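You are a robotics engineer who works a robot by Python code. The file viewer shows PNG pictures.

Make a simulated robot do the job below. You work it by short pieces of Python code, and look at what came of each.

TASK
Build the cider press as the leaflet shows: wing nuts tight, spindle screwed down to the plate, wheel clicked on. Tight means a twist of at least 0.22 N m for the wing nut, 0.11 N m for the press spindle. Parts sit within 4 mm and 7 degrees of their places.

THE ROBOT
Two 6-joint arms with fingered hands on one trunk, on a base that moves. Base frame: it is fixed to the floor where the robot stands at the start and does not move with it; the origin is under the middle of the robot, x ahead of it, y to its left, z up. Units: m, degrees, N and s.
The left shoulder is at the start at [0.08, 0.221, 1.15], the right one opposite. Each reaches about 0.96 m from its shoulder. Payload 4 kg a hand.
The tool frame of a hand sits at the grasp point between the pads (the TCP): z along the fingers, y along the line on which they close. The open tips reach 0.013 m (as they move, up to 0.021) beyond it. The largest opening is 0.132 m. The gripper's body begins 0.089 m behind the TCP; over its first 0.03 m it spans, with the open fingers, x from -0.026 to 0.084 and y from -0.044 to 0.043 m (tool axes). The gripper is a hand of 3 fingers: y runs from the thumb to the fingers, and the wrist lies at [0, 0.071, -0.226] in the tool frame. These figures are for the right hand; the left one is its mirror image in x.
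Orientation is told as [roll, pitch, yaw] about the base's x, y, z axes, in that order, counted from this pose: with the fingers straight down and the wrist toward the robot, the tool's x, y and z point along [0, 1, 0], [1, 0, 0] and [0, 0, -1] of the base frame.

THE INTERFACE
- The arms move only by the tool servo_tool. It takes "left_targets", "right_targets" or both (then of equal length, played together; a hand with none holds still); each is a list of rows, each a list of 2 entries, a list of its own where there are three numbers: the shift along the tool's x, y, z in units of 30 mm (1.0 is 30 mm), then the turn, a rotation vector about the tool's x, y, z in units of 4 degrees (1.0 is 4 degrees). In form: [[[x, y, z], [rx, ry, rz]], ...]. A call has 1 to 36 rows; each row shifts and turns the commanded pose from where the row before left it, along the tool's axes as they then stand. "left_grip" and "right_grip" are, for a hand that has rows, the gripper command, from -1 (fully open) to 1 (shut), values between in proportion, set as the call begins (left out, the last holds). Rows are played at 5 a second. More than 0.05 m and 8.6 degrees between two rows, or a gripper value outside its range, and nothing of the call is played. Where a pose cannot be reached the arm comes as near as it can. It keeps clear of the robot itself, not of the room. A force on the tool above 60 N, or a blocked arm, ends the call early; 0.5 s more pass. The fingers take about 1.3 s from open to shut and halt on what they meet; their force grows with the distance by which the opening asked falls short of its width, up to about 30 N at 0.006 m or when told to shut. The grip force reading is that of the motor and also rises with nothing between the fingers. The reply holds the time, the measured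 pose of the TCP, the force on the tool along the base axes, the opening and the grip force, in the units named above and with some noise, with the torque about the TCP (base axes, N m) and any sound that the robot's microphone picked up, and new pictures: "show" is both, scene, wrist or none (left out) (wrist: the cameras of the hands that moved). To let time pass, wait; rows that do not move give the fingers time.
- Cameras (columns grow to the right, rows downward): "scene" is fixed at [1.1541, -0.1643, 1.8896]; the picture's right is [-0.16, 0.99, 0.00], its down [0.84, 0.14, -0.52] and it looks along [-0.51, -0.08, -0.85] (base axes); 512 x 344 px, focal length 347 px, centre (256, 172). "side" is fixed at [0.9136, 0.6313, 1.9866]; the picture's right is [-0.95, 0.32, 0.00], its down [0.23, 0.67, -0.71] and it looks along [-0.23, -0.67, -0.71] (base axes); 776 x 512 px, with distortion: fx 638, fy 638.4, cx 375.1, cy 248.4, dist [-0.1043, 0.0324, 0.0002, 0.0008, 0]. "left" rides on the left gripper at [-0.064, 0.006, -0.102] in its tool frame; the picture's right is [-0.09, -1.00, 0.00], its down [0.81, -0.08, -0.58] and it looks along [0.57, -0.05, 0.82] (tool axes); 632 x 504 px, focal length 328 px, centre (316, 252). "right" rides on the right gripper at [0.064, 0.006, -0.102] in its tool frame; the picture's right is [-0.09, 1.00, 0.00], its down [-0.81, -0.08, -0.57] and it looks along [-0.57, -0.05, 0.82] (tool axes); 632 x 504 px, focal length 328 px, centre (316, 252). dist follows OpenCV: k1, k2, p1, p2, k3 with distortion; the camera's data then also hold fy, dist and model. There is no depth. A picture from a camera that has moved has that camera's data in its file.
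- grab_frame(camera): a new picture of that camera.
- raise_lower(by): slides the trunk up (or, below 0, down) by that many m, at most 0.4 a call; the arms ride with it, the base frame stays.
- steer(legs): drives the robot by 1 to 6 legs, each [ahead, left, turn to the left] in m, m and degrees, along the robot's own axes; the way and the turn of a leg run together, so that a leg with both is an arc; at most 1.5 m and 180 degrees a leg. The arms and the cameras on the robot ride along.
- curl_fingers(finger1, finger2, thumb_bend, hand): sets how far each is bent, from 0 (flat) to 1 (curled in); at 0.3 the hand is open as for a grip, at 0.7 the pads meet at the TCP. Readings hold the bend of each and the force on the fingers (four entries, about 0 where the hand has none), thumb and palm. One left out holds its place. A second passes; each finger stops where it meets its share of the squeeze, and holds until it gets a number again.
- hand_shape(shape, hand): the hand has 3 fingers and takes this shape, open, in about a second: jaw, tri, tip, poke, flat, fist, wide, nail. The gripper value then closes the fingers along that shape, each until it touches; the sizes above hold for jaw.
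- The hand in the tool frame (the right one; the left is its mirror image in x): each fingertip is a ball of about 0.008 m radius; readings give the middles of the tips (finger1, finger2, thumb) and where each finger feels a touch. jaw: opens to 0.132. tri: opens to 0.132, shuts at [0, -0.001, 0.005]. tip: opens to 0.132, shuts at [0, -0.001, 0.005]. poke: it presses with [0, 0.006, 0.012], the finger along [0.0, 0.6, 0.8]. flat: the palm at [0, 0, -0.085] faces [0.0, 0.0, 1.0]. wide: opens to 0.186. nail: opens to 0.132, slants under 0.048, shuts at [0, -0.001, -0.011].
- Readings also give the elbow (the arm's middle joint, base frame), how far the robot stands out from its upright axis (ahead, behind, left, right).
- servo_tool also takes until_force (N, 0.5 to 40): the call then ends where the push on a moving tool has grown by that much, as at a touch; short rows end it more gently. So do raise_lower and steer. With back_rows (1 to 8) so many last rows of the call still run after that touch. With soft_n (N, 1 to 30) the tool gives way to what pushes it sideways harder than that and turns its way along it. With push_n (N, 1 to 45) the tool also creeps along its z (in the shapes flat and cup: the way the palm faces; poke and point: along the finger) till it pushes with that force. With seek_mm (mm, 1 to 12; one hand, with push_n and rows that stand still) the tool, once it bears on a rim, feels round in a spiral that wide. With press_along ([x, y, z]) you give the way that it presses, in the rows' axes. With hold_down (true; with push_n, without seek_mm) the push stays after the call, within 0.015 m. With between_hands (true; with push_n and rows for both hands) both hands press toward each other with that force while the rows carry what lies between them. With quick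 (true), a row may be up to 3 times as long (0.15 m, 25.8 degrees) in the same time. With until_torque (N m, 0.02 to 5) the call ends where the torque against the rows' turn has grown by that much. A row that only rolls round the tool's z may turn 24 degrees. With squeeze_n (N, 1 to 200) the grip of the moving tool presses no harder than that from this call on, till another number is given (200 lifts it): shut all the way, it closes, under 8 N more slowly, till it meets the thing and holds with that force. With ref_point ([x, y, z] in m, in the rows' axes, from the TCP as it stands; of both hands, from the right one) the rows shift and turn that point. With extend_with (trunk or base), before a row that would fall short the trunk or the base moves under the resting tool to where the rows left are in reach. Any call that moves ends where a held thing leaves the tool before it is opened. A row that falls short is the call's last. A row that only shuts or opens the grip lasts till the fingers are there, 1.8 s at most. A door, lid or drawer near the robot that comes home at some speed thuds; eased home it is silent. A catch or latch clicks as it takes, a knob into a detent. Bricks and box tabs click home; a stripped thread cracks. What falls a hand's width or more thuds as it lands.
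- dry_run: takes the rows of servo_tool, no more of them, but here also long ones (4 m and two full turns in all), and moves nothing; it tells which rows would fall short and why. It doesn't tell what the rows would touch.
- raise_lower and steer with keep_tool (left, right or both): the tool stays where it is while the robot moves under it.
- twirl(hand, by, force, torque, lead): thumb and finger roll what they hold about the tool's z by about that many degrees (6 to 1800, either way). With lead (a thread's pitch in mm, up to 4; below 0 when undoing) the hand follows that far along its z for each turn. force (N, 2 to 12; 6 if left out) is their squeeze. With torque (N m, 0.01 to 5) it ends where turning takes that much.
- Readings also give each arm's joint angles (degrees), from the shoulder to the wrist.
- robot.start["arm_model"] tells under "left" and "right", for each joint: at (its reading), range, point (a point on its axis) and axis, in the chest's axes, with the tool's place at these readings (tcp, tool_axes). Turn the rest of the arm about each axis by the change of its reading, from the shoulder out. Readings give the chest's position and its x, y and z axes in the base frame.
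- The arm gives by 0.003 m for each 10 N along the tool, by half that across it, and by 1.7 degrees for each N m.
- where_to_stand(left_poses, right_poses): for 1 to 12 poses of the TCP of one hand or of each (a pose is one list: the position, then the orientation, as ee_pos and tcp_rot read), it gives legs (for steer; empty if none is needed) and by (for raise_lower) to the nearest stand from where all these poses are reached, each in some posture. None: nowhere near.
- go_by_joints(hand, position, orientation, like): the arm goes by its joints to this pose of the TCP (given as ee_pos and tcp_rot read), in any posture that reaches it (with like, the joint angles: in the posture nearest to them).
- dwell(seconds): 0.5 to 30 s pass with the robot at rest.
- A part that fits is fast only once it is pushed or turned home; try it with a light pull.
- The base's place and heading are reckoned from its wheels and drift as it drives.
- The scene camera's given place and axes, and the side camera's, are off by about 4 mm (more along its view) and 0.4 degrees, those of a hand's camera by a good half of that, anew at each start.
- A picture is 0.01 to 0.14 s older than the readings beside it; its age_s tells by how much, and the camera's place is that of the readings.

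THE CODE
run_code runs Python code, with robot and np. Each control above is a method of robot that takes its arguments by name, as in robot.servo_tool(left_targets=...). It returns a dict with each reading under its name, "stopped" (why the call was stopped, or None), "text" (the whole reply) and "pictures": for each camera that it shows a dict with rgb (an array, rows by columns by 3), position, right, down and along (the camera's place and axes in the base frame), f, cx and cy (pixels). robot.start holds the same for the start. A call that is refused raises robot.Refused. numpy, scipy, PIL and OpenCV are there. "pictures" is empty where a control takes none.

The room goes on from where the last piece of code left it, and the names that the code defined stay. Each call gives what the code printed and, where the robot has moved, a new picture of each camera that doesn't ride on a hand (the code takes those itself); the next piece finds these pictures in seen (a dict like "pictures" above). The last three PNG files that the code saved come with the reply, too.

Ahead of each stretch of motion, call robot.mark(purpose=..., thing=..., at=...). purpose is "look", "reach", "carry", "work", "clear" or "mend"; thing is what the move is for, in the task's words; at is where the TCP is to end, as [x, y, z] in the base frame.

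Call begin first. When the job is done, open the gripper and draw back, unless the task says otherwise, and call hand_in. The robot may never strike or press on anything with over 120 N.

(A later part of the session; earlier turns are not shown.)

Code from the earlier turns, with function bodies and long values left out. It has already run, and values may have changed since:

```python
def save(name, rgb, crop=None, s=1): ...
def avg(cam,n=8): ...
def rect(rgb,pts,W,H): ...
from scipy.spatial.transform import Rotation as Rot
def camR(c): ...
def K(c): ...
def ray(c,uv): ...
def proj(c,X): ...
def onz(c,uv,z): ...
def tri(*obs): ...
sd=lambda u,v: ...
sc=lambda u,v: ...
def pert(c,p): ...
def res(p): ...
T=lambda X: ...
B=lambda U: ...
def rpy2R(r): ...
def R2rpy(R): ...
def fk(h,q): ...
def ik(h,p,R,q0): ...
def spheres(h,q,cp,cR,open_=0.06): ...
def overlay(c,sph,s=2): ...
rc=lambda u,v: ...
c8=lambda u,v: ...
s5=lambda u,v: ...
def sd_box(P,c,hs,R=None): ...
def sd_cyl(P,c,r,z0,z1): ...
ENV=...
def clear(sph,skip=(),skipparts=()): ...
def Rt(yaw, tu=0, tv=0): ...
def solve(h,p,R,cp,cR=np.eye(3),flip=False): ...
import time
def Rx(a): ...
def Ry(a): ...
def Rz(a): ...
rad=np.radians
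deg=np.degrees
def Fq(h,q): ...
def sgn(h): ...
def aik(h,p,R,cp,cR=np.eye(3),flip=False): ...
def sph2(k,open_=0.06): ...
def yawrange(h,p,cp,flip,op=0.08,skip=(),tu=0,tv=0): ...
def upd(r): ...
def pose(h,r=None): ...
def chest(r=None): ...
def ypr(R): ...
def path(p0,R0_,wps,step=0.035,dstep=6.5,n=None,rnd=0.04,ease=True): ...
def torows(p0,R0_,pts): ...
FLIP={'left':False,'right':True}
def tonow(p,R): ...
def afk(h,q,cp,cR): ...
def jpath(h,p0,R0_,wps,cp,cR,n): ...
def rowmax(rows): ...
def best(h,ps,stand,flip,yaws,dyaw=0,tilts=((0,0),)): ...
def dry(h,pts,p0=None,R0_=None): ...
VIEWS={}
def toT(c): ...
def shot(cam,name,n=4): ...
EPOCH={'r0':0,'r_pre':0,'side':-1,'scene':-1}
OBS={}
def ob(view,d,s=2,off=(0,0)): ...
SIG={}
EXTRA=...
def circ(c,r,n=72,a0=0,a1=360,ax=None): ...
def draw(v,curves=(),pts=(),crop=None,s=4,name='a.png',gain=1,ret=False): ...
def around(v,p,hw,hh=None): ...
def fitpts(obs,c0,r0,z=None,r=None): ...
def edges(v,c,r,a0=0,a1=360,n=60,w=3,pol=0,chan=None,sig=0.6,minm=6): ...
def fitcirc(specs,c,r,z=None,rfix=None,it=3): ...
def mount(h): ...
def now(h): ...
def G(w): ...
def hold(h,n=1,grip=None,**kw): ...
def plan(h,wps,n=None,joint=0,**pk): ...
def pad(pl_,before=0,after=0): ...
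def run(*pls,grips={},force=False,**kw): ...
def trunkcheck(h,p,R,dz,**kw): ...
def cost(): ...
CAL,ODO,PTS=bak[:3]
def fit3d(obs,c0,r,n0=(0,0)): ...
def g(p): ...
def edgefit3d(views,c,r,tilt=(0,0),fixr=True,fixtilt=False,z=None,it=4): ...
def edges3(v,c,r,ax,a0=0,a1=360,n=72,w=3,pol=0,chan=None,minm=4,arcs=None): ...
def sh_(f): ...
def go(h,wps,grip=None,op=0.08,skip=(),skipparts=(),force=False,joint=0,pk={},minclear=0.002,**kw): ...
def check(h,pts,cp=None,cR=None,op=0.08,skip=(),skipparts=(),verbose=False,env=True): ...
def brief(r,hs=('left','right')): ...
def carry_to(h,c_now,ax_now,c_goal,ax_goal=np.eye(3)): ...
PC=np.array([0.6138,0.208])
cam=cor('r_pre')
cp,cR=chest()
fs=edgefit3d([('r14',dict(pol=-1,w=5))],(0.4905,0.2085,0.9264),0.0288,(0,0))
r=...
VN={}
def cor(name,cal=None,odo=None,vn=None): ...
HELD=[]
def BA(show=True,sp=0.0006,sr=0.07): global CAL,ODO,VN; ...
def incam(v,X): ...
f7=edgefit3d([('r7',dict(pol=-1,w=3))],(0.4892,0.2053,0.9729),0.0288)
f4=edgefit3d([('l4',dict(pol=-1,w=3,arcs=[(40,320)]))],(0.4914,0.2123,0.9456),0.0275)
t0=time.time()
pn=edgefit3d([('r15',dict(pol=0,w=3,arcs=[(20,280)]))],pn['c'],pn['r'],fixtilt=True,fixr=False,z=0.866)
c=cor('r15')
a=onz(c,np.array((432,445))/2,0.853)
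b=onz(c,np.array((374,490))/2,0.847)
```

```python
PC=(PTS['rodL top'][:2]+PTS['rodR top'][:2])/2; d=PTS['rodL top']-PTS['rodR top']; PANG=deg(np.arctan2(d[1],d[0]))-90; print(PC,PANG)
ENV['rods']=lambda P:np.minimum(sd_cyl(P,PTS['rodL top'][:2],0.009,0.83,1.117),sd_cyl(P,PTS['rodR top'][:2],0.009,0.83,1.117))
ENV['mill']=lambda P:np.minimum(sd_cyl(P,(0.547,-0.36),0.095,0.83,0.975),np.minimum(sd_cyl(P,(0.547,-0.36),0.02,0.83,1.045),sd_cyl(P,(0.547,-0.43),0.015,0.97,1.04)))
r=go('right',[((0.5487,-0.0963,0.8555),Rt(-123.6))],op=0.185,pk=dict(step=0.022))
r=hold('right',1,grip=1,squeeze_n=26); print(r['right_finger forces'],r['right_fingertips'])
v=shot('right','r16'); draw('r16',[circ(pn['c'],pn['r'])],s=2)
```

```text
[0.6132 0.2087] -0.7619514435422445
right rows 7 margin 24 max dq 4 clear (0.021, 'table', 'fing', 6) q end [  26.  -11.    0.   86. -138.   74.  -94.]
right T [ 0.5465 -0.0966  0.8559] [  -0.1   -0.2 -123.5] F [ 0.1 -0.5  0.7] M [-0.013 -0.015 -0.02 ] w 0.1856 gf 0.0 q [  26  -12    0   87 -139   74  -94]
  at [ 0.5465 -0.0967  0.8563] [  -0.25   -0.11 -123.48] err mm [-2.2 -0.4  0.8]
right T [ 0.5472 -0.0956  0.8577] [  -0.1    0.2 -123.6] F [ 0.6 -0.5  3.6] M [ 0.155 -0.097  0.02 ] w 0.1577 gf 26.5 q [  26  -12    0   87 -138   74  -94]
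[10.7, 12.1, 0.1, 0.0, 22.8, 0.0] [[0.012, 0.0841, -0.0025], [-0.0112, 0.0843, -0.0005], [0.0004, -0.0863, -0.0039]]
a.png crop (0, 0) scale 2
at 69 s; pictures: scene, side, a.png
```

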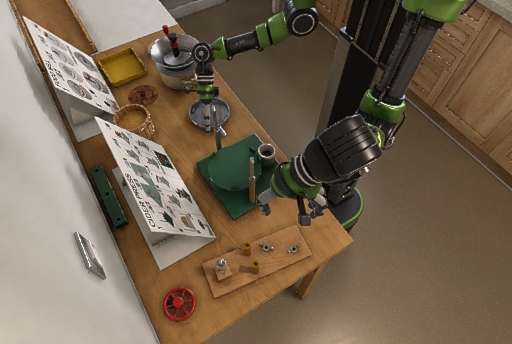

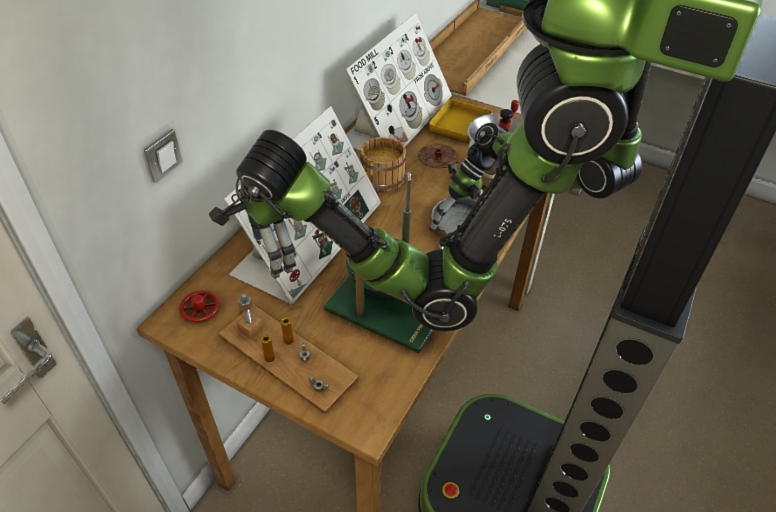

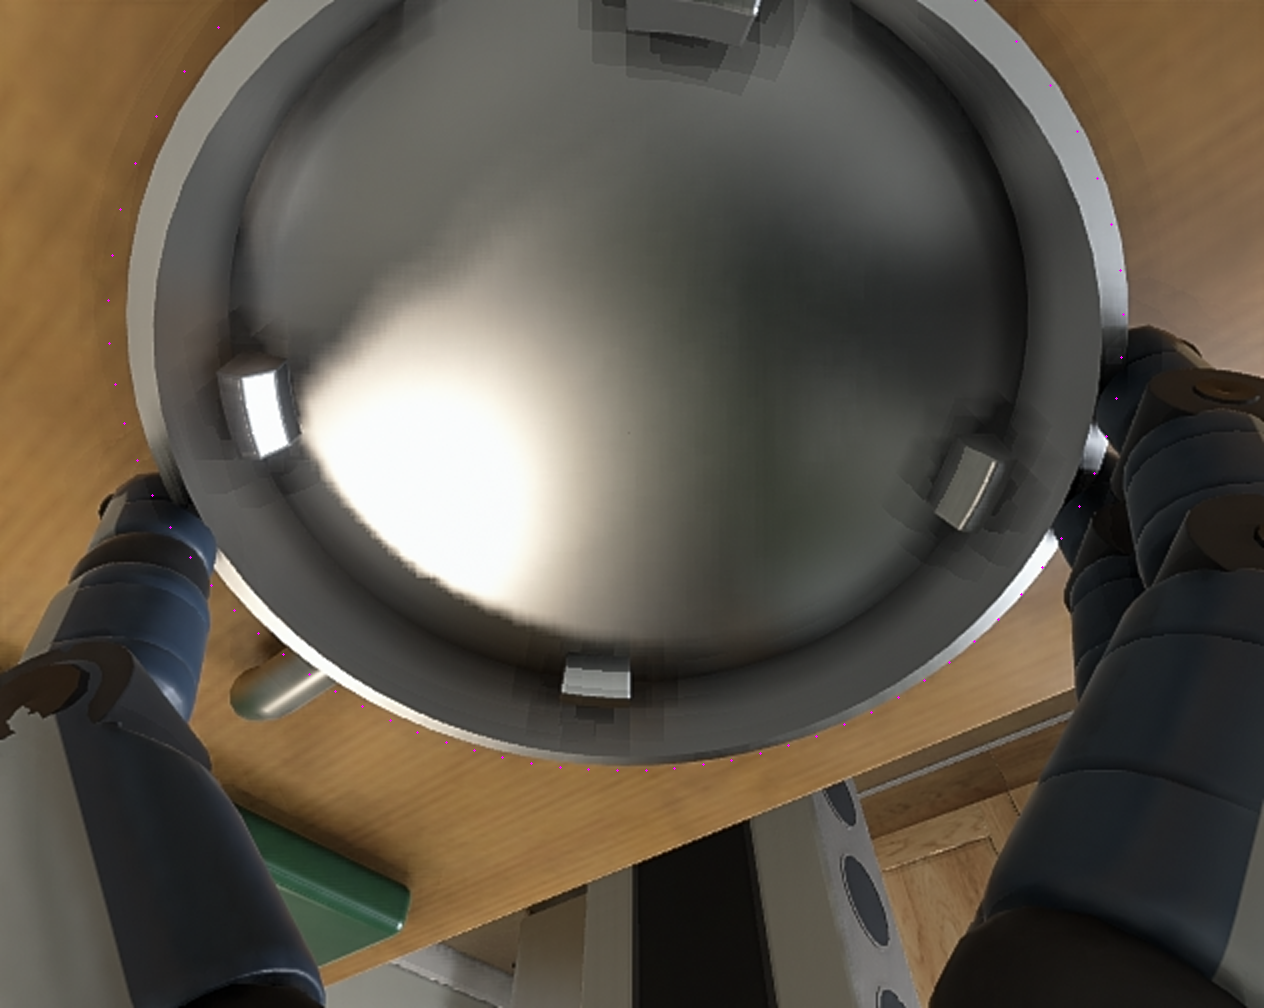

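```python
def heldclear(pts,loc,skip=()):
    w=(9,)
    for i,(p,R) in enumerate(pts):
        c=clear([(p+R@x,r,'held') for x,r in loc],skip=skip)
        if c[0]<w[0]: w=c+(i,)
    print('held clear',w); return w[0]
p,R=now('right')
loc=[(R.T@(x-p),0.013) for x in circ((0.548,-0.097,0.853),0.066,24)]+[(R.T@(np.array([0.551,v_,0.849])-p),0.008) for v_ in (-0.01,0.01,0.025)]
robot.mark(purpose='carry',thing='juice pan',at=list(B((*PC,0.948))))
P1=plan('right',[((0.547,-0.097,0.90),Rt(-123.6)),((0.525,-0.06,0.985),Rt(-110)),((0.495,0.10,0.995),Rt(-72)),((0.52,0.205,0.99),Rt(-50)),((0.6132,0.2087,0.985),Rt(-33))],step=0.027,dstep=5.5,rnd=0.035)
a=check('right',P1['pts'],op=0.158); b=heldclear(P1['pts'][2:],loc)
if min(a,b)>0.008:
    r=run(P1)
    v=shot('right','r17'); v=shot('left','l16'); draw('r17',s=2); draw('l16',crop=(250,230,470,400),s=6,name='b.png',gain=1.3)
```

```text
right rows 22 margin 2 max dq 6 clear (0.02, 'rods', 'cam', 12) q end [ -26.   13.    0.   81. -144.  113. -113.]
held clear (0.019, 'rods', 'held', 19)
STOPPED: stopped in row 4 (right hand): the held thing left the tool; the commanded pose is now the measured one
right T [ 0.5464 -0.0952  0.8927] [  -0.2    0.  -122.3] F [-0.2 -0.9  0.1] M [-0.014 -0.001 -0.03 ] w 0.0353 gf 26.0 q [  26  -14    0   94 -139   79  -91]
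  at [ 0.5464 -0.0951  0.8912] [  -0.23   -0.05 -122.25] err mm [ -66.8 -303.8  -93.8]
a.png crop (0, 0) scale 2
b.png crop (250, 230) scale 6
at 71 s; pictures: scene, side, a.png, b.png
```

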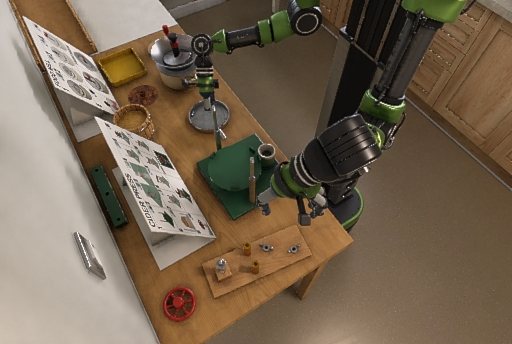

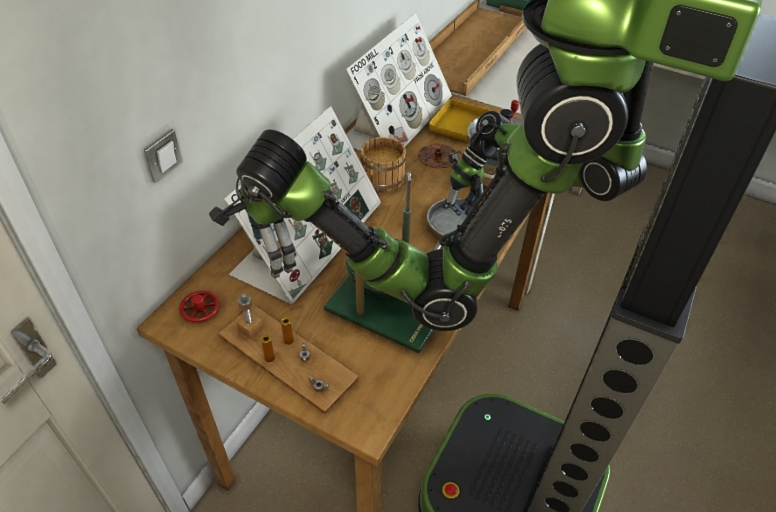

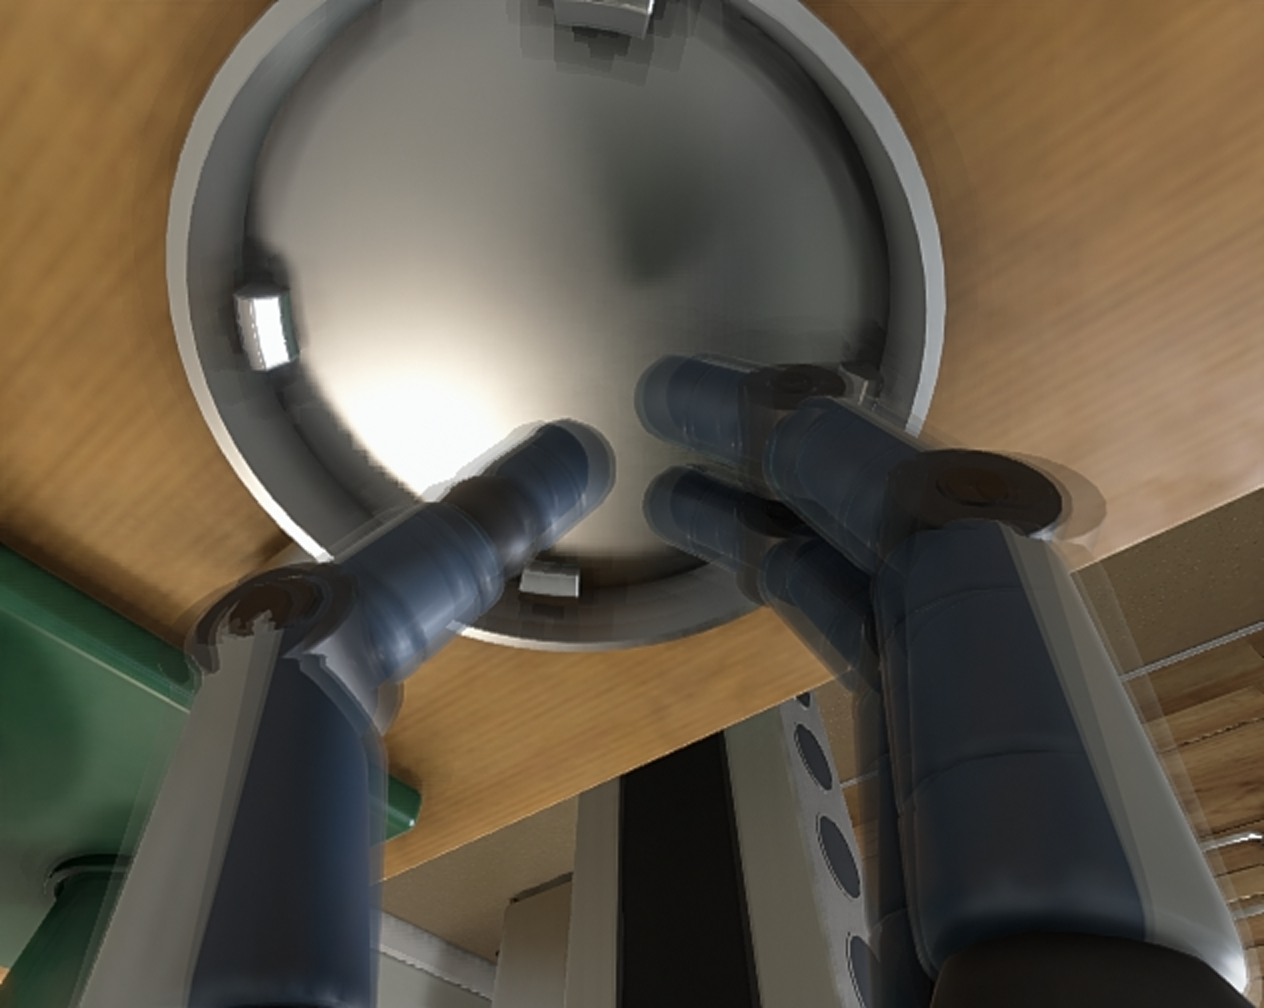

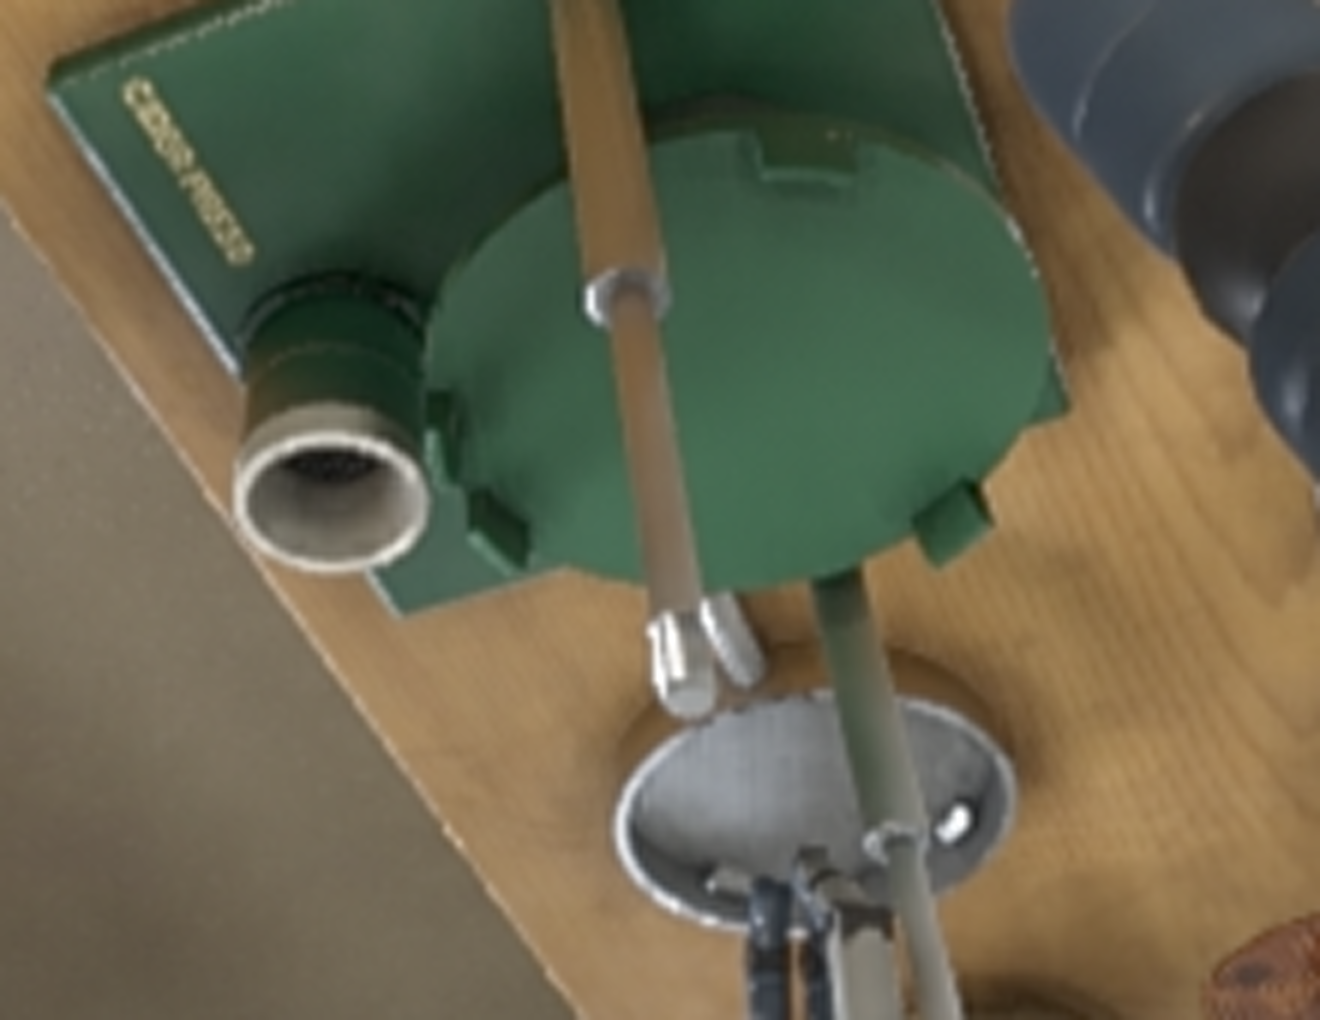

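```python
v=shot('right','r17'); print(now('right')[0])
c=cor('r17'); g=onz(c,np.array((166,260))/2,0.866); g2=onz(c,np.array((945,310))/2,0.866); print(g,g2)
pn2=edgefit3d([('r17',dict(pol=0,w=5,arcs=[(20,85),(150,175),(235,280)]))],(g+g2)/2+[-0.003,0.004,0],pn['r'],fixtilt=True,z=0.866,it=5); print(sh_(pn2))
for uv in ((266,327),(605,10),(550,581)):
    x=onz(c,np.array(uv)/2,0.852)-pn2['c']; print(np.linalg.norm(x[:2]).round(4),deg(np.arctan2(x[1],x[0])).round(1))
draw('r17',[circ(pn2['c'],pn2['r'])],s=2)
def intool(v,uv,x=0.0):
    c=cor(v); mp,mR=mount(VIEWS[v]['cam']); R=camR(VIEWS[v]).T@mR; p=VIEWS[v]['position']-R@mp
    o,d=ray(c,uv); o=R.T@(o-p); d=R.T@d; return (o+d*(x-o[0])/d[0]).round(4)
for nm,uv,x in (('tip',(148,512),0),('dip',(146,570),0),('pip disc',(47,688),0.011),('f1 dip disc',(1222,390),0.022),('f1 pip disc',(1262,537),0.024)): print(nm,intool('r16',np.array(uv)/2,x))
for nm,uv,x in (('f1 dip disc',(1028,378),0.022),('f1 pip disc',(1200,517),0.024),('th pip',(92,670),0.011)): print('jaw .085',nm,intool('r14',np.array(uv)/2,x))
draw('r16',crop=(0,200,200,400),s=5,name='b.png',gain=1.5)
```

```text
[ 0.5464 -0.0954  0.8918]
[ 0.6227 -0.0475  0.866 ] [ 0.5253 -0.1574  0.866 ]
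{'c': array([ 0.5749, -0.1013,  0.866 ]), 'tilt': array([0., 0.]), 'r': 0.07756, 'rms': 0.25, 'n': [9]}
0.0668 63.5
0.0431 -50.7
0.0875 136.3
a.png crop (0, 0) scale 2
tip [ 0.     -0.0905  0.0009]
dip [ 0.     -0.0795 -0.017 ]
pip disc [ 0.011  -0.0632 -0.0515]
f1 dip disc [ 0.022   0.0755 -0.0262]
f1 pip disc [ 0.024   0.0574 -0.0555]
jaw .085 f1 dip disc [ 0.022   0.0571 -0.0179]
jaw .085 f1 pip disc [ 0.024   0.0554 -0.0518]
jaw .085 th pip [ 0.011  -0.0593 -0.0487]
b.png crop (0, 200) scale 5
at 71 s; pictures: a.png, b.png
```

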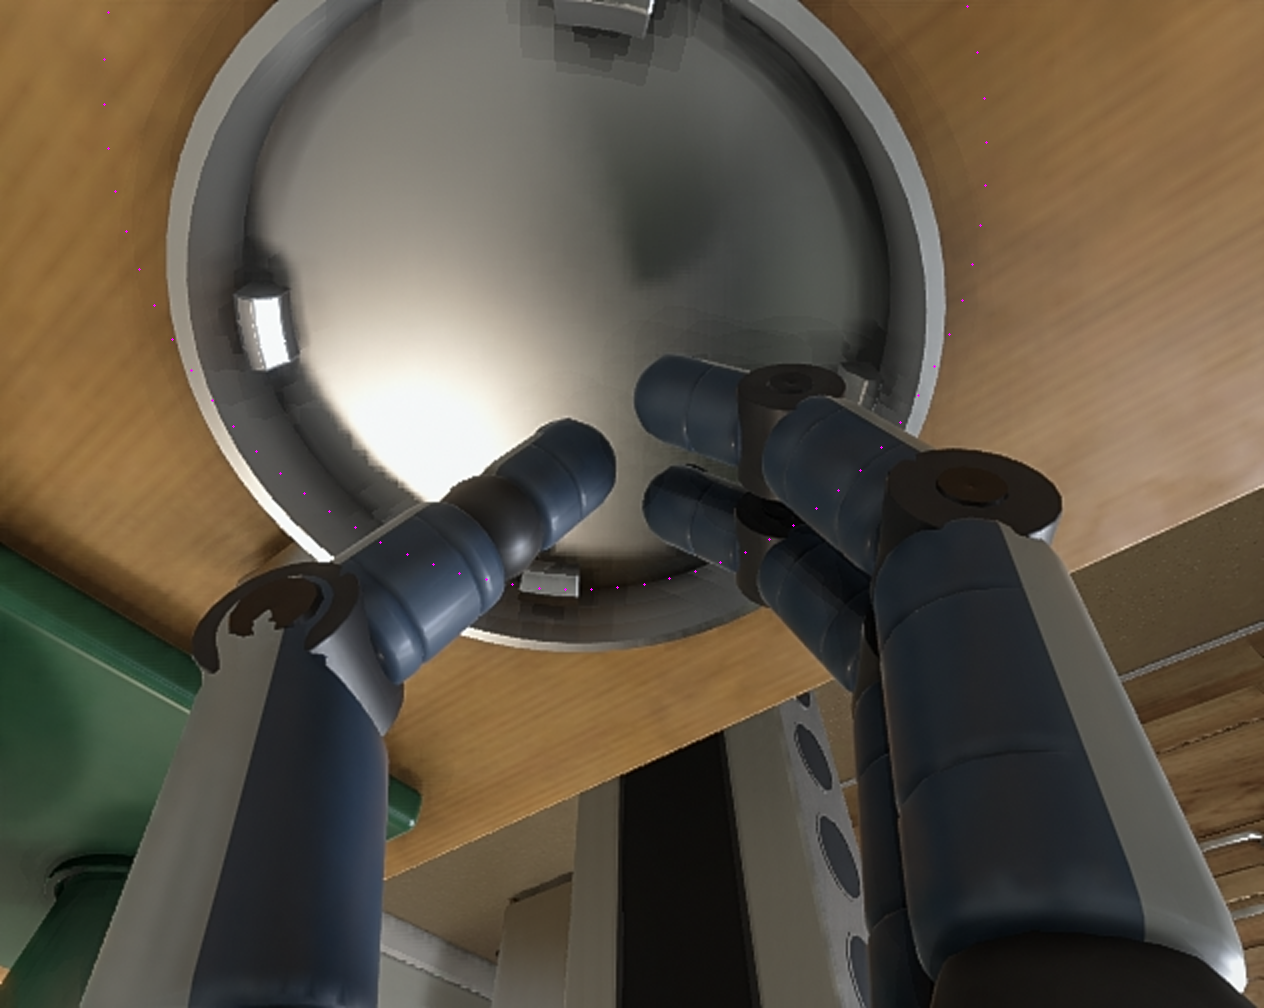

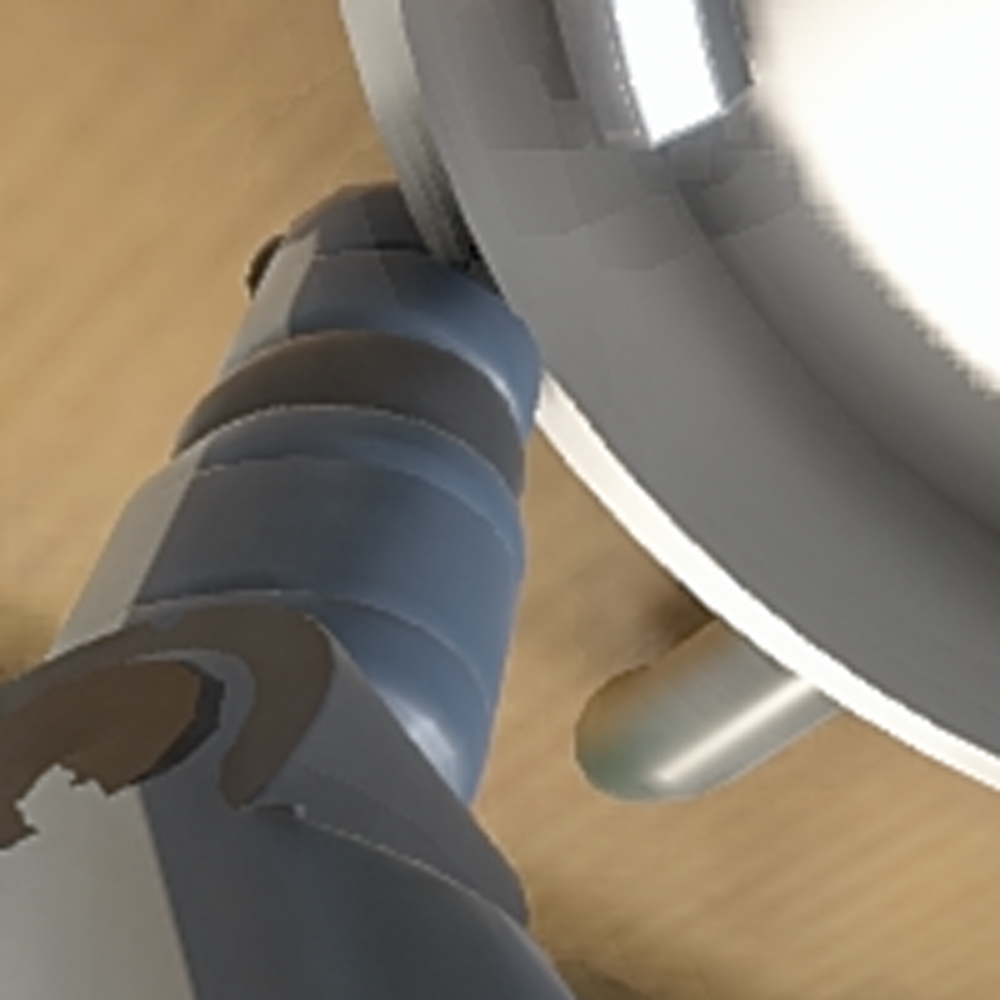

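```python
c=cor('r17')
pts_=np.array([(166,260),(200,100),(240,35),(200,420),(280,525),(480,641),(580,651),(700,630),(925,420),(945,310),(925,165),(870,60)])/2
q=fitpts([('r17',pts_)],(0.56,-0.088,0.866),pn['r'],z=0.866,r=pn['r']); print(q)
pn2=edgefit3d([('r17',dict(pol=0,w=2,arcs=[(-5,85),(135,165),(250,290)]))],q[0],pn['r'],fixtilt=True,z=0.866); print(sh_(pn2))
for uv in ((266,327),(550,581)):
    x=onz(c,np.array(uv)/2,0.852)-pn2['c']; print(np.linalg.norm(x[:2]).round(4),deg(np.arctan2(x[1],x[0])).round(1))
cp,cR=chest()
for dv,du in ((0,0),(0,-0.06),(-0.12,0),(-0.2,0)):
  for tilt in (0,8):
    for z in (0.95,1.0):
        phi=-34; R=Rt(phi)@Rx(rad(tilt)); p=np.r_[PC+0.076*np.array([np.cos(rad(phi)),np.sin(rad(phi))]),z]
        k=aik('right',p,R,cp+[du,dv,0],cR,True); print(du,dv,tilt,z,R[:,2].round(2),k and k['q'].round(),k and clear(sph2(k,0.02),skip=('ped',)))
```

```text
(array([ 0.5564, -0.0872,  0.866 ]), 0.07756, 1.18)
{'c': array([ 0.5559, -0.0871,  0.866 ]), 'tilt': array([0., 0.]), 'r': 0.07756, 'rms': 0.09, 'n': [24]}
0.0667 43.0
0.064 133.7
0 0 0 0.95 [ 0.  0. -1.] [ -18.   21.    0.   64. -148.  109. -124.] (0.028, 'rods', 'fore')
0 0 0 1.0 [ 0.  0. -1.] [ -18.   20.    0.   74. -146.  116. -119.] (0.045, 'rods', 'palm')
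0 0 8 0.95 [-0.12  0.08 -0.99] [ -15.   25.    0.   55. -143.  111. -127.] (0.033, 'rods', 'fore')
0 0 8 1.0 [-0.12  0.08 -0.99] [ -15.   23.    0.   66. -140.  119. -120.] (0.05, 'rods', 'palm')
-0.06 0 0 0.95 [ 0.  0. -1.] [ -16.   34.    0.   43. -150.  103. -130.] (0.043, 'rods', 'palm')
-0.06 0 0 1.0 [ 0.  0. -1.] [ -16.   31.    0.   57. -148.  112. -124.] (0.045, 'rods', 'palm')
-0.06 0 8 0.95 [-0.12  0.08 -0.99] [ -14.   44.    0.   22. -146.  100. -137.] (0.048, 'rods', 'palm')
-0.06 0 8 1.0 [-0.12  0.08 -0.99] [ -14.   36.    0.   46. -143.  113. -127.] (0.05, 'rods', 'palm')
0 -0.12 0 0.95 [ 0.  0. -1.] [ -30.   31.    0.   47. -144.   97. -118.] (0.043, 'rods', 'palm')
0 -0.12 0 1.0 [ 0.  0. -1.] [ -30.   29.    0.   60. -143.  105. -111.] (0.045, 'rods', 'palm')
0 -0.12 8 0.95 [-0.12  0.08 -0.99] [ -27.   37.    0.   35. -139.   98. -123.] (0.048, 'rods', 'palm')
0 -0.12 8 1.0 [-0.12  0.08 -0.99] [ -27.   32.    0.   52. -137.  107. -114.] (0.05, 'rods', 'palm')
0 -0.2 0 0.95 [ 0.  0. -1.] None None
0 -0.2 0 1.0 [ 0.  0. -1.] [ -37.   39.    0.   42. -143.   95. -111.] (0.045, 'rods', 'palm')
0 -0.2 8 0.95 [-0.12  0.08 -0.99] None None
0 -0.2 8 1.0 [-0.12  0.08 -0.99] [ -34.   45.    0.   29. -136.   95. -117.] (0.05, 'rods', 'palm')
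at 71 s; pictures: none, as the robot has not moved
```

```python
PN=pn2['c'][:2]
def pinch(c,phi,z,lean,tilt=0):
    R=Rt(phi)@Ry(rad(lean))@Rx(rad(tilt)); e=np.array([np.cos(rad(phi)),np.sin(rad(phi)),0])
    tip=np.r_[c,z]+0.0757*e
    return tip-R@np.array([0,0,0.0045]),R
for lean in (0,12,18,24):
    a=pinch(PN,-124,0.857,lean); k=aik('right',*a,cp,cR,True); print(lean,a[1][:,2].round(2),'pick',k['q'].round(),clear(sph2(k,0.03)),dry('right',path(*now('right'),[a],n=4))[:60])
    for z in (0.946,1.0):
        a=pinch(PC,-33.5,z,lean); k=aik('right',*a,cp,cR,True); print('     place',z,k['q'].round(),clear(sph2(k,0.02),skip=('ped',)))
```

```text
0 [ 0.  0. -1.] pick [  39.  -12.    0.   88. -140.   82. -103.] (0.027, 'table', 'fing') every row is in reach
     place 0.946 [ -18.   21.    0.   64. -148.  109. -124.] (0.028, 'rods', 'fore')
     place 1.0 [ -18.   20.    0.   74. -146.  117. -119.] (0.046, 'rods', 'palm')
12 [ 0.17 -0.12 -0.98] pick [  40.  -18.    0.   92. -137.   73. -113.] (0.025, 'table', 'fing') every row is in reach
     place 0.946 [ -15.   15.    0.   72. -143.  105. -132.] (0.015, 'rods', 'palm')
     place 1.0 [ -15.   14.    0.   82. -141.  113. -126.] (0.018, 'rods', 'palm')
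18 [ 0.26 -0.17 -0.95] pick [  40.  -21.    0.   93. -134.   67. -120.] (0.024, 'table', 'fing') every row is in reach
     place 0.946 [ -13.   12.    0.   75. -140.  103. -137.] (0.002, 'rods', 'palm')
     place 1.0 [ -13.   11.    0.   85. -138.  110. -130.] (0.005, 'rods', 'palm')
24 [ 0.34 -0.23 -0.91] pick [  41.  -24.    0.   93. -130.   62. -127.] (0.023, 'table', 'fing') every row is in reach
     place 0.946 [ -11.    9.    0.   76. -137.  101. -142.] (-0.011, 'rods', 'palm')
     place 1.0 [ -11.    9.    0.   87. -135.  108. -135.] (-0.009, 'rods', 'palm')
at 71 s; pictures: scene, side
```

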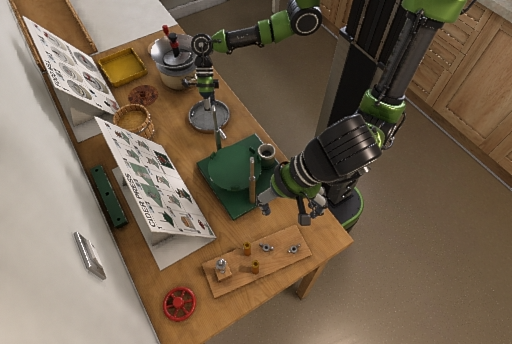

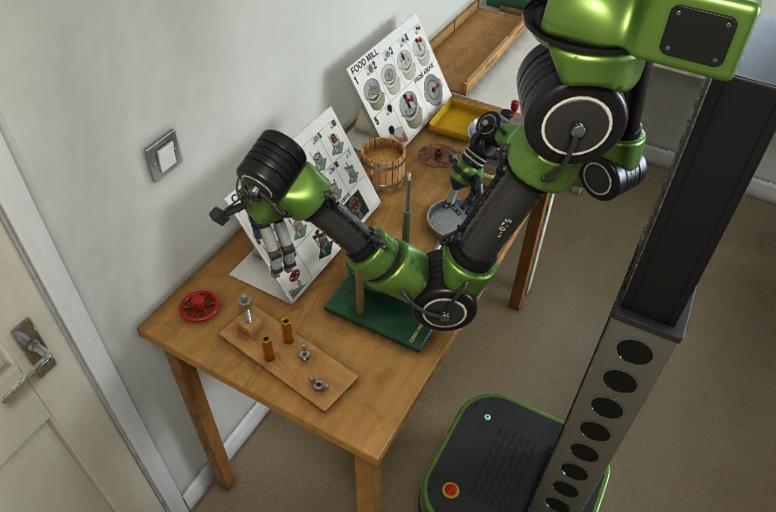

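```python
def pinchL(c,phi,z,lean):
    R=Rt(phi)@Ry(rad(lean)); e=np.array([np.cos(rad(phi)),np.sin(rad(phi)),0])
    return np.r_[c,z]+0.0757*e-R@np.array([0,0,0.0045]),R
ENV['pan']=lambda P:sd_cyl(P,PN,0.078,0.83,0.866)
cp,cR=chest()
for lean in (14,18,22):
    a=pinchL(PN,151.4,0.857,lean); k=aik('left',*a,cp,cR); print(lean,a[1][:,2].round(2),'pick',k['q'].round(),clear(sph2(k,0.03),skip=('pan',)))
    for z in (0.946,1.0):
        a=pinchL(PC,-118,z,lean); k=aik('left',*a,cp,cR); print('     place',z,k['q'].round(),clear(sph2(k,0.02),skip=('ped','pan')))
hov=pinchL(PN,151.4,0.93,18)
PL=plan('left',[[0,-2,0,108,5,-98,30],[-35,-8,0,104,-25,-85,-80],hov],n=36,joint=1)
check('left',PL['pts'],op=0.04,verbose=True); print(rowmax(torows(PL['p0'],PL['R0'],PL['pts'])))
PR=plan('right',[((0.56,-0.10,0.97),Rt(-122)),((0.70,-0.15,1.03),Rt(-122)),((0.822,-0.16,1.04),Rt(-125))],n=16); check('right',PR['pts'],op=0.14,skip=('pan',))
def armdist(A,Bp,opa=0.05,opb=0.1):
    cp,cR=chest(); w=9
    for i in range(max(len(A['pts']),len(Bp['pts']))):
        s=[sph2(aik(P['h'],*P['pts'][min(i,len(P['pts'])-1)],cp,cR,FLIP[P['h']]),o) for P,o in((A,opa),(Bp,opb))]
        a=np.array([x[0] for x in s[0]]);b=np.array([x[0] for x in s[1]])
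        w=min(w,(np.linalg.norm(a[:,None]-b[None],axis=2)-np.array([x[1] for x in s[0]])[:,None]-np.array([x[1] for x in s[1]])[None]).min())
    return round(w,3)
print('arm to arm',armdist(PL,PR))
```

```text
14 [-0.12 -0.21 -0.97] pick [ -62.   12.    0.   60.  -22.  -33. -127.] (0.025, 'table', 'fing')
     place 0.946 [-52.   1.   0.  88. -42. -95. -63.] (0.02, 'rods', 'fing')
     place 1.0 [ -52.    1.    0.   98.  -43. -102.  -69.] (0.02, 'rods', 'fing')
18 [-0.15 -0.27 -0.95] pick [ -60.   11.    0.   60.  -16.  -30. -131.] (0.024, 'table', 'fing')
     place 0.946 [-53.  -1.   0.  90. -43. -92. -60.] (0.02, 'rods', 'fing')
     place 1.0 [-53.  -1.   0.  99. -44. -99. -66.] (0.02, 'rods', 'fing')
22 [-0.18 -0.33 -0.93] pick [ -59.   10.    0.   61.   -9.  -26. -135.] (0.023, 'table', 'fing')
     place 0.946 [-54.  -3.   0.  91. -45. -90. -56.] (0.02, 'rods', 'fing')
     place 1.0 [-54.  -3.   0. 101. -45. -96. -62.] (0.02, 'rods', 'fing')
0 [0.661 0.535 1.223] [  24.   13.    0.  124.   33. -109.  141.] 6 (0.22, 'rods', 'fing')
1 [0.665 0.539 1.203] [  22.   11.    0.  123.   31. -108.  132.] 7 (0.214, 'rods', 'fing')
2 [0.669 0.541 1.184] [  21.   10.    0.  121.   29. -107.  123.] 8 (0.207, 'rods', 'fing')
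3 [0.674 0.542 1.165] [  19.    8.    0.  119.   27. -107.  114.] 8 (0.197, 'rods', 'fing')
4 [0.679 0.54  1.149] [  17.    7.    0.  118.   24. -106.  106.] 9 (0.184, 'rods', 'fing')
5 [0.685 0.537 1.133] [  16.    6.    0.  116.   22. -105.   97.] 10 (0.17, 'rods', 'fing')
6 [0.691 0.532 1.119] [  14.    4.    0.  115.   20. -104.   88.] 11 (0.152, 'rods', 'palm')
7 [0.697 0.524 1.105] [  12.    3.    0.  113.   18. -103.   79.] 12 (0.135, 'rods', 'palm')
8 [0.703 0.514 1.094] [  10.    2.    0.  112.   16. -102.   71.] 13 (0.118, 'rods', 'palm')
9 [0.71  0.501 1.083] [   8.    1.    0.  111.   13. -101.   62.] 14 (0.102, 'rods', 'palm')
10 [0.716 0.486 1.074] [   6.    0.    0.  110.   11. -100.   53.] 15 (0.087, 'rods', 'palm')
11 [0.721 0.469 1.066] [   4.   -1.    0.  109.    9. -100.   45.] 15 (0.072, 'rods', 'palm')
12 [0.725 0.45  1.06 ] [  1.  -2.   0. 108.   7. -99.  36.] 16 (0.057, 'rods', 'palm')
13 [0.729 0.43  1.055] [ -1.  -2.   0. 108.   4. -98.  27.] 17 (0.043, 'rods', 'palm')
14 [0.729 0.408 1.05 ] [ -3.  -3.   0. 107.   2. -97.  18.] 18 (0.03, 'rods', 'palm')
15 [0.727 0.385 1.045] [ -6.  -4.   0. 107.  -1. -96.   9.] 19 (0.013, 'rods', 'cam')
16 [0.722 0.362 1.039] [ -8.  -4.   0. 107.  -4. -95.   0.] 20 (-0.003, 'rods', 'cam')
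17 [0.714 0.339 1.033] [-11.  -5.   0. 107.  -7. -94.  -9.] 21 (-0.019, 'rods', 'cam')
18 [0.703 0.316 1.026] [-14.  -5.   0. 106. -10. -94. -18.] 21 (-0.02, 'rods', 'palm')
19 [0.69  0.296 1.019] [-16.  -6.   0. 106. -13. -93. -27.] 22 (-0.03, 'rods', 'palm')
20 [0.675 0.276 1.012] [-19.  -7.   0. 106. -16. -92. -35.] 23 (-0.034, 'rods', 'palm')
21 [0.658 0.259 1.005] [-22.  -7.   0. 106. -19. -91. -44.] 24 (-0.028, 'rods', 'palm')
22 [0.64  0.243 0.997] [-25.  -7.   0. 105. -21. -90. -53.] 25 (-0.017, 'rods', 'palm')
23 [0.622 0.228 0.991] [-28.  -8.   0. 105. -23. -89. -61.] 26 (-0.003, 'rods', 'palm')
24 [0.604 0.215 0.984] [-31.  -8.   0. 105. -24. -87. -69.] 28 (0.012, 'rods', 'palm')
25 [0.586 0.202 0.978] [-34.  -8.   0. 104. -25. -86. -77.] 29 (0.026, 'ped', 'fing')
26 [0.569 0.188 0.973] [-37.  -8.   0. 104. -25. -84. -84.] 31 (0.021, 'ped', 'fing')
27 [0.556 0.171 0.966] [-39.  -7.   0. 102. -25. -81. -91.] 34 (0.016, 'ped', 'fing')
28 [0.546 0.151 0.96 ] [-42.  -6.   0. 100. -24. -77. -98.] 38 (0.009, 'ped', 'fing')
29 [0.539 0.126 0.953] [ -45.   -5.    0.   97.  -23.  -73. -105.] 42 (0.003, 'ped', 'fing')
30 [0.532 0.099 0.946] [ -48.   -3.    0.   94.  -21.  -68. -111.] 47 (0.018, 'rods', 'palm')
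31 [0.525 0.067 0.94 ] [ -51.   -1.    0.   91.  -20.  -62. -118.] 53 (0.016, 'rods', 'palm')
32 [0.516 0.032 0.936] [ -54.    1.    0.   87.  -17.  -56. -124.] 48 (0.035, 'rods', 'palm')
33 [ 0.506 -0.006  0.934] [ -57.    4.    0.   83.  -15.  -50. -130.] 42 (0.049, 'rods', 'cam')
34 [ 0.495 -0.036  0.934] [ -59.    6.    0.   80.  -13.  -45. -134.] 38 (0.053, 'pan', 'fing')
35 [ 0.49  -0.05   0.934] [ -60.    7.    0.   78.  -12.  -43. -136.] 36 (0.055, 'pan', 'fing')
left rows 36 margin 6 max dq 9 clear (-0.034, 'rods', 'palm', 20) q end [ -60.    7.    0.   78.  -12.  -43. -136.]
(np.float64(0.0394), np.float64(11.99))
right rows 16 margin 21 max dq 6 clear (0.024, 'leaf', 'fing', 15) q end [  19.   29.    0.   66. -141.   84.  -75.]
arm to arm 0.072
at 71 s; pictures: none, as the robot has not moved
```

```python
cp,cR=chest(); cp2=cp+[0,-0.12,0]
def panloc(c,phi,ztip,spout=88.6):
    p,R=pinch(c,phi,ztip,0); e=np.array([np.cos(rad(spout)),np.sin(rad(spout)),0])
    return [(R.T@(x-p),0.013) for x in circ((*c,0.853),0.066,24)]+[(R.T@(np.r_[c,0.849]+e*r_-p),0.008) for r_ in (0.085,0.10,0.12)]
loc=panloc(PN,-123.5,0.857)
a=pinch(PN,-123.5,0.857,0)
for name,W in (('rear',[pinch(PN,-123.5,0.91,0),pinch((0.64,-0.07),-123,0.995,0),pinch((0.725,0.02),-122,1.0,0),pinch((0.725,0.14),-105,1.0,0),pinch((0.70,0.205),-60,0.995,0),pinch(PC,-33,0.99,0)]),
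          ('front',[pinch(PN,-123.5,0.91,0),pinch((0.52,-0.03),-118,0.995,0),pinch((0.50,0.12),-100,1.0,0),pinch((0.52,0.22),-80,1.0,0),pinch(PC,-33,0.99,0)])):
    pts=path(*a,W,step=0.027,dstep=5.5,rnd=0.03); print(name)
    check('right',pts,cp2,cR,op=0.004,skip=('pan',),verbose=name=='rear'); heldclear(pts[3:],loc,skip=('pan',))
```

```text
rear
0 [ 0.514 -0.15   0.876] [  15.  -20.    0.   97. -139.   68.  -84.] 25 (0.042, 'table', 'fing')
1 [ 0.517 -0.15   0.902] [  14.  -21.    0.  102. -140.   71.  -81.] 24 (0.063, 'mill', 'cam')
2 [ 0.526 -0.148  0.924] [  13.  -21.    0.  106. -141.   73.  -78.] 23 (0.075, 'mill', 'fing')
3 [ 0.543 -0.144  0.944] [  12.  -19.    0.  107. -142.   75.  -74.] 22 (0.079, 'mill', 'fing')
4 [ 0.562 -0.141  0.963] [  10.  -16.    0.  109. -143.   77.  -71.] 21 (0.087, 'mill', 'fing')
5 [ 0.581 -0.137  0.981] [   9.  -14.    0.  110. -143.   80.  -67.] 21 (0.098, 'mill', 'fing')
6 [ 0.599 -0.128  0.994] [   7.  -11.    0.  109. -144.   80.  -64.] 20 (0.114, 'mill', 'fing')
7 [ 0.618 -0.114  1.   ] [   4.   -8.    0.  108. -145.   80.  -61.] 19 (0.134, 'mill', 'fing')
8 [ 0.636 -0.095  1.002] [   1.   -6.    0.  106. -146.   78.  -59.] 18 (0.128, 'basket', 'fing')
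9 [ 0.655 -0.075  1.003] [  -2.   -3.    0.  103. -147.   77.  -56.] 17 (0.118, 'basket', 'fing')
10 [ 0.672 -0.056  1.004] [  -5.    0.    0.  100. -148.   76.  -54.] 16 (0.113, 'basket', 'fing')
11 [ 0.685 -0.033  1.004] [  -8.    3.    0.   97. -148.   75.  -54.] 16 (0.105, 'rods', 'palm')
12 [ 0.692 -0.008  1.004] [ -11.    5.    0.   94. -148.   75.  -54.] 16 (0.088, 'rods', 'palm')
13 [0.696 0.018 1.004] [ -14.    7.    0.   92. -148.   75.  -55.] 16 (0.072, 'rods', 'palm')
14 [0.701 0.044 1.004] [ -17.   10.    0.   89. -147.   75.  -57.] 17 (0.06, 'rods', 'palm')
15 [0.706 0.064 1.004] [ -19.   12.    0.   85. -146.   76.  -60.] 18 (0.055, 'rods', 'palm')
16 [0.71  0.077 1.004] [ -19.   14.    0.   82. -145.   78.  -64.] 19 (0.055, 'rods', 'palm')
17 [0.714 0.086 1.003] [ -20.   16.    0.   79. -143.   80.  -68.] 21 (0.057, 'rods', 'palm')
18 [0.718 0.094 1.003] [ -20.   18.    0.   76. -142.   82.  -73.] 22 (0.059, 'rods', 'palm')
19 [0.722 0.103 1.002] [ -21.   21.    0.   73. -141.   84.  -77.] 23 (0.063, 'rods', 'palm')
20 [0.726 0.112 1.001] [ -22.   23.    0.   69. -140.   86.  -82.] 24 (0.067, 'rods', 'palm')
21 [0.729 0.121 1.001] [ -22.   25.    0.   65. -140.   88.  -87.] 24 (0.072, 'rods', 'palm')
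22 [0.733 0.13  1.   ] [ -23.   28.    0.   61. -140.   90.  -91.] 24 (0.07, 'ped', 'fing')
23 [0.733 0.137 0.999] [ -24.   30.    0.   57. -140.   92.  -96.] 23 (0.067, 'ped', 'fing')
24 [0.727 0.144 0.999] [ -25.   31.    0.   56. -141.   94. -100.] 21 (0.062, 'ped', 'fing')
25 [0.715 0.15  0.998] [ -26.   31.    0.   56. -141.   97. -103.] 18 (0.056, 'ped', 'fing')
26 [0.703 0.156 0.997] [ -27.   30.    0.   57. -142.   99. -106.] 16 (0.053, 'ped', 'fing')
27 [0.69  0.161 0.996] [ -29.   30.    0.   57. -143.  102. -109.] 13 (0.051, 'rods', 'palm')
28 [0.681 0.165 0.995] [ -30.   30.    0.   58. -143.  104. -112.] 11 (0.047, 'rods', 'palm')
29 [0.677 0.167 0.994] [ -30.   29.    0.   58. -144.  105. -113.] 10 (0.045, 'rods', 'palm')
right rows 30 margin 10 max dq 5 clear (0.042, 'table', 'fing', 0) q end [ -30.   29.    0.   58. -144.  105. -113.]
held clear (0.02, 'rods', 'held', 25)
front
right rows 26 margin 10 max dq 6 clear (0.001, 'rods', 'cam', 14) q end [ -30.   29.    0.   58. -144.  105. -113.]
held clear (0.017, 'rods', 'held', 19)
at 71 s; pictures: none, as the robot has not moved
```

```python
CUR=1
def W_(p,R):
    if CUR not in ODO: return p,R
    o=ODO[CUR]; Z=Rz(o[2]); pv=np.array([0.175,0.19,0]); return Z@(p-pv)+pv+[o[0],o[1],0],Z@R
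_now0=now; _chest0=chest; _shot0=shot
def now(h): return W_(*_now0(h))
def chest(r=None): return W_(*_chest0(r))
def shot(cam,name,n=4):
    d=_shot0(cam,name,n); EPOCH[name]=CUR if cam in('left','right') else -1; VN.pop(name,None); return d
robot.mark(purpose='mend',thing='juice pan',at=list(B(pinch(PN,-123.5,0.857,0)[0])))
r=upd(robot.steer(legs=[[0,-0.12,0]],keep_tool='right')); brief(r); print(r['robot x, y, heading'])
CUR=2; ODO[2]=np.zeros(3)
r=go('right',[pinch(PN,-123.5,0.895,0)],grip=1-0.03/0.093,op=0.03,skip=('pan',),pk=dict(step=0.02))
print(r['right_fingertips'])
v=shot('right','r18'); v=shot('left','l17')
draw('r18',[circ((*PN,0.866),0.0776)],s=2); draw('l17',pts=[PTS[k] for k in PTS],s=2,name='b.png')
```

```text
left T [0.6591 0.4134 1.2338] [  0.3   0.4 149.6] F [-0.3  0.1 -0.2] M [ 0.022 -0.02   0.   ] w 0.0777 gf 0.1 q [  25   13    0  126   34 -110  145]
right T [ 0.5456 -0.094   0.8926] [  -0.1   -0.2 -122.3] F [-0.1  0.1 -0.2] M [ 0.002 -0.028  0.02 ] w 0.0001 gf 26.1 q [   1  -18    0   98 -142   63  -71]
[0.1662, -0.0849, -48.7]
right rows 5 margin 23 max dq 4 clear (0.058, 'table', 'fing', 0) q end [  15.  -21.    0.  101. -140.   71.  -82.]
right T [ 0.5132 -0.1503  0.9002] [  -0.1    0.  -123.2] F [-0.1 -0.   0.3] M [-0.035 -0.009 -0.03 ] w 0.0302 gf 0.1 q [  15  -22    0  102 -140   71  -82]
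  at [ 0.5133 -0.15    0.9008] [  -0.08   -0.   -123.16] err mm [-0.9  0.2  1.3]
[[0.0122, 0.0227, 0.0048], [-0.0116, 0.0235, 0.0052], [0.0004, -0.0247, 0.0037]]
a.png crop (0, 0) scale 2
b.png crop (0, 0) scale 2
at 76 s; pictures: scene, side, a.png, b.png
```

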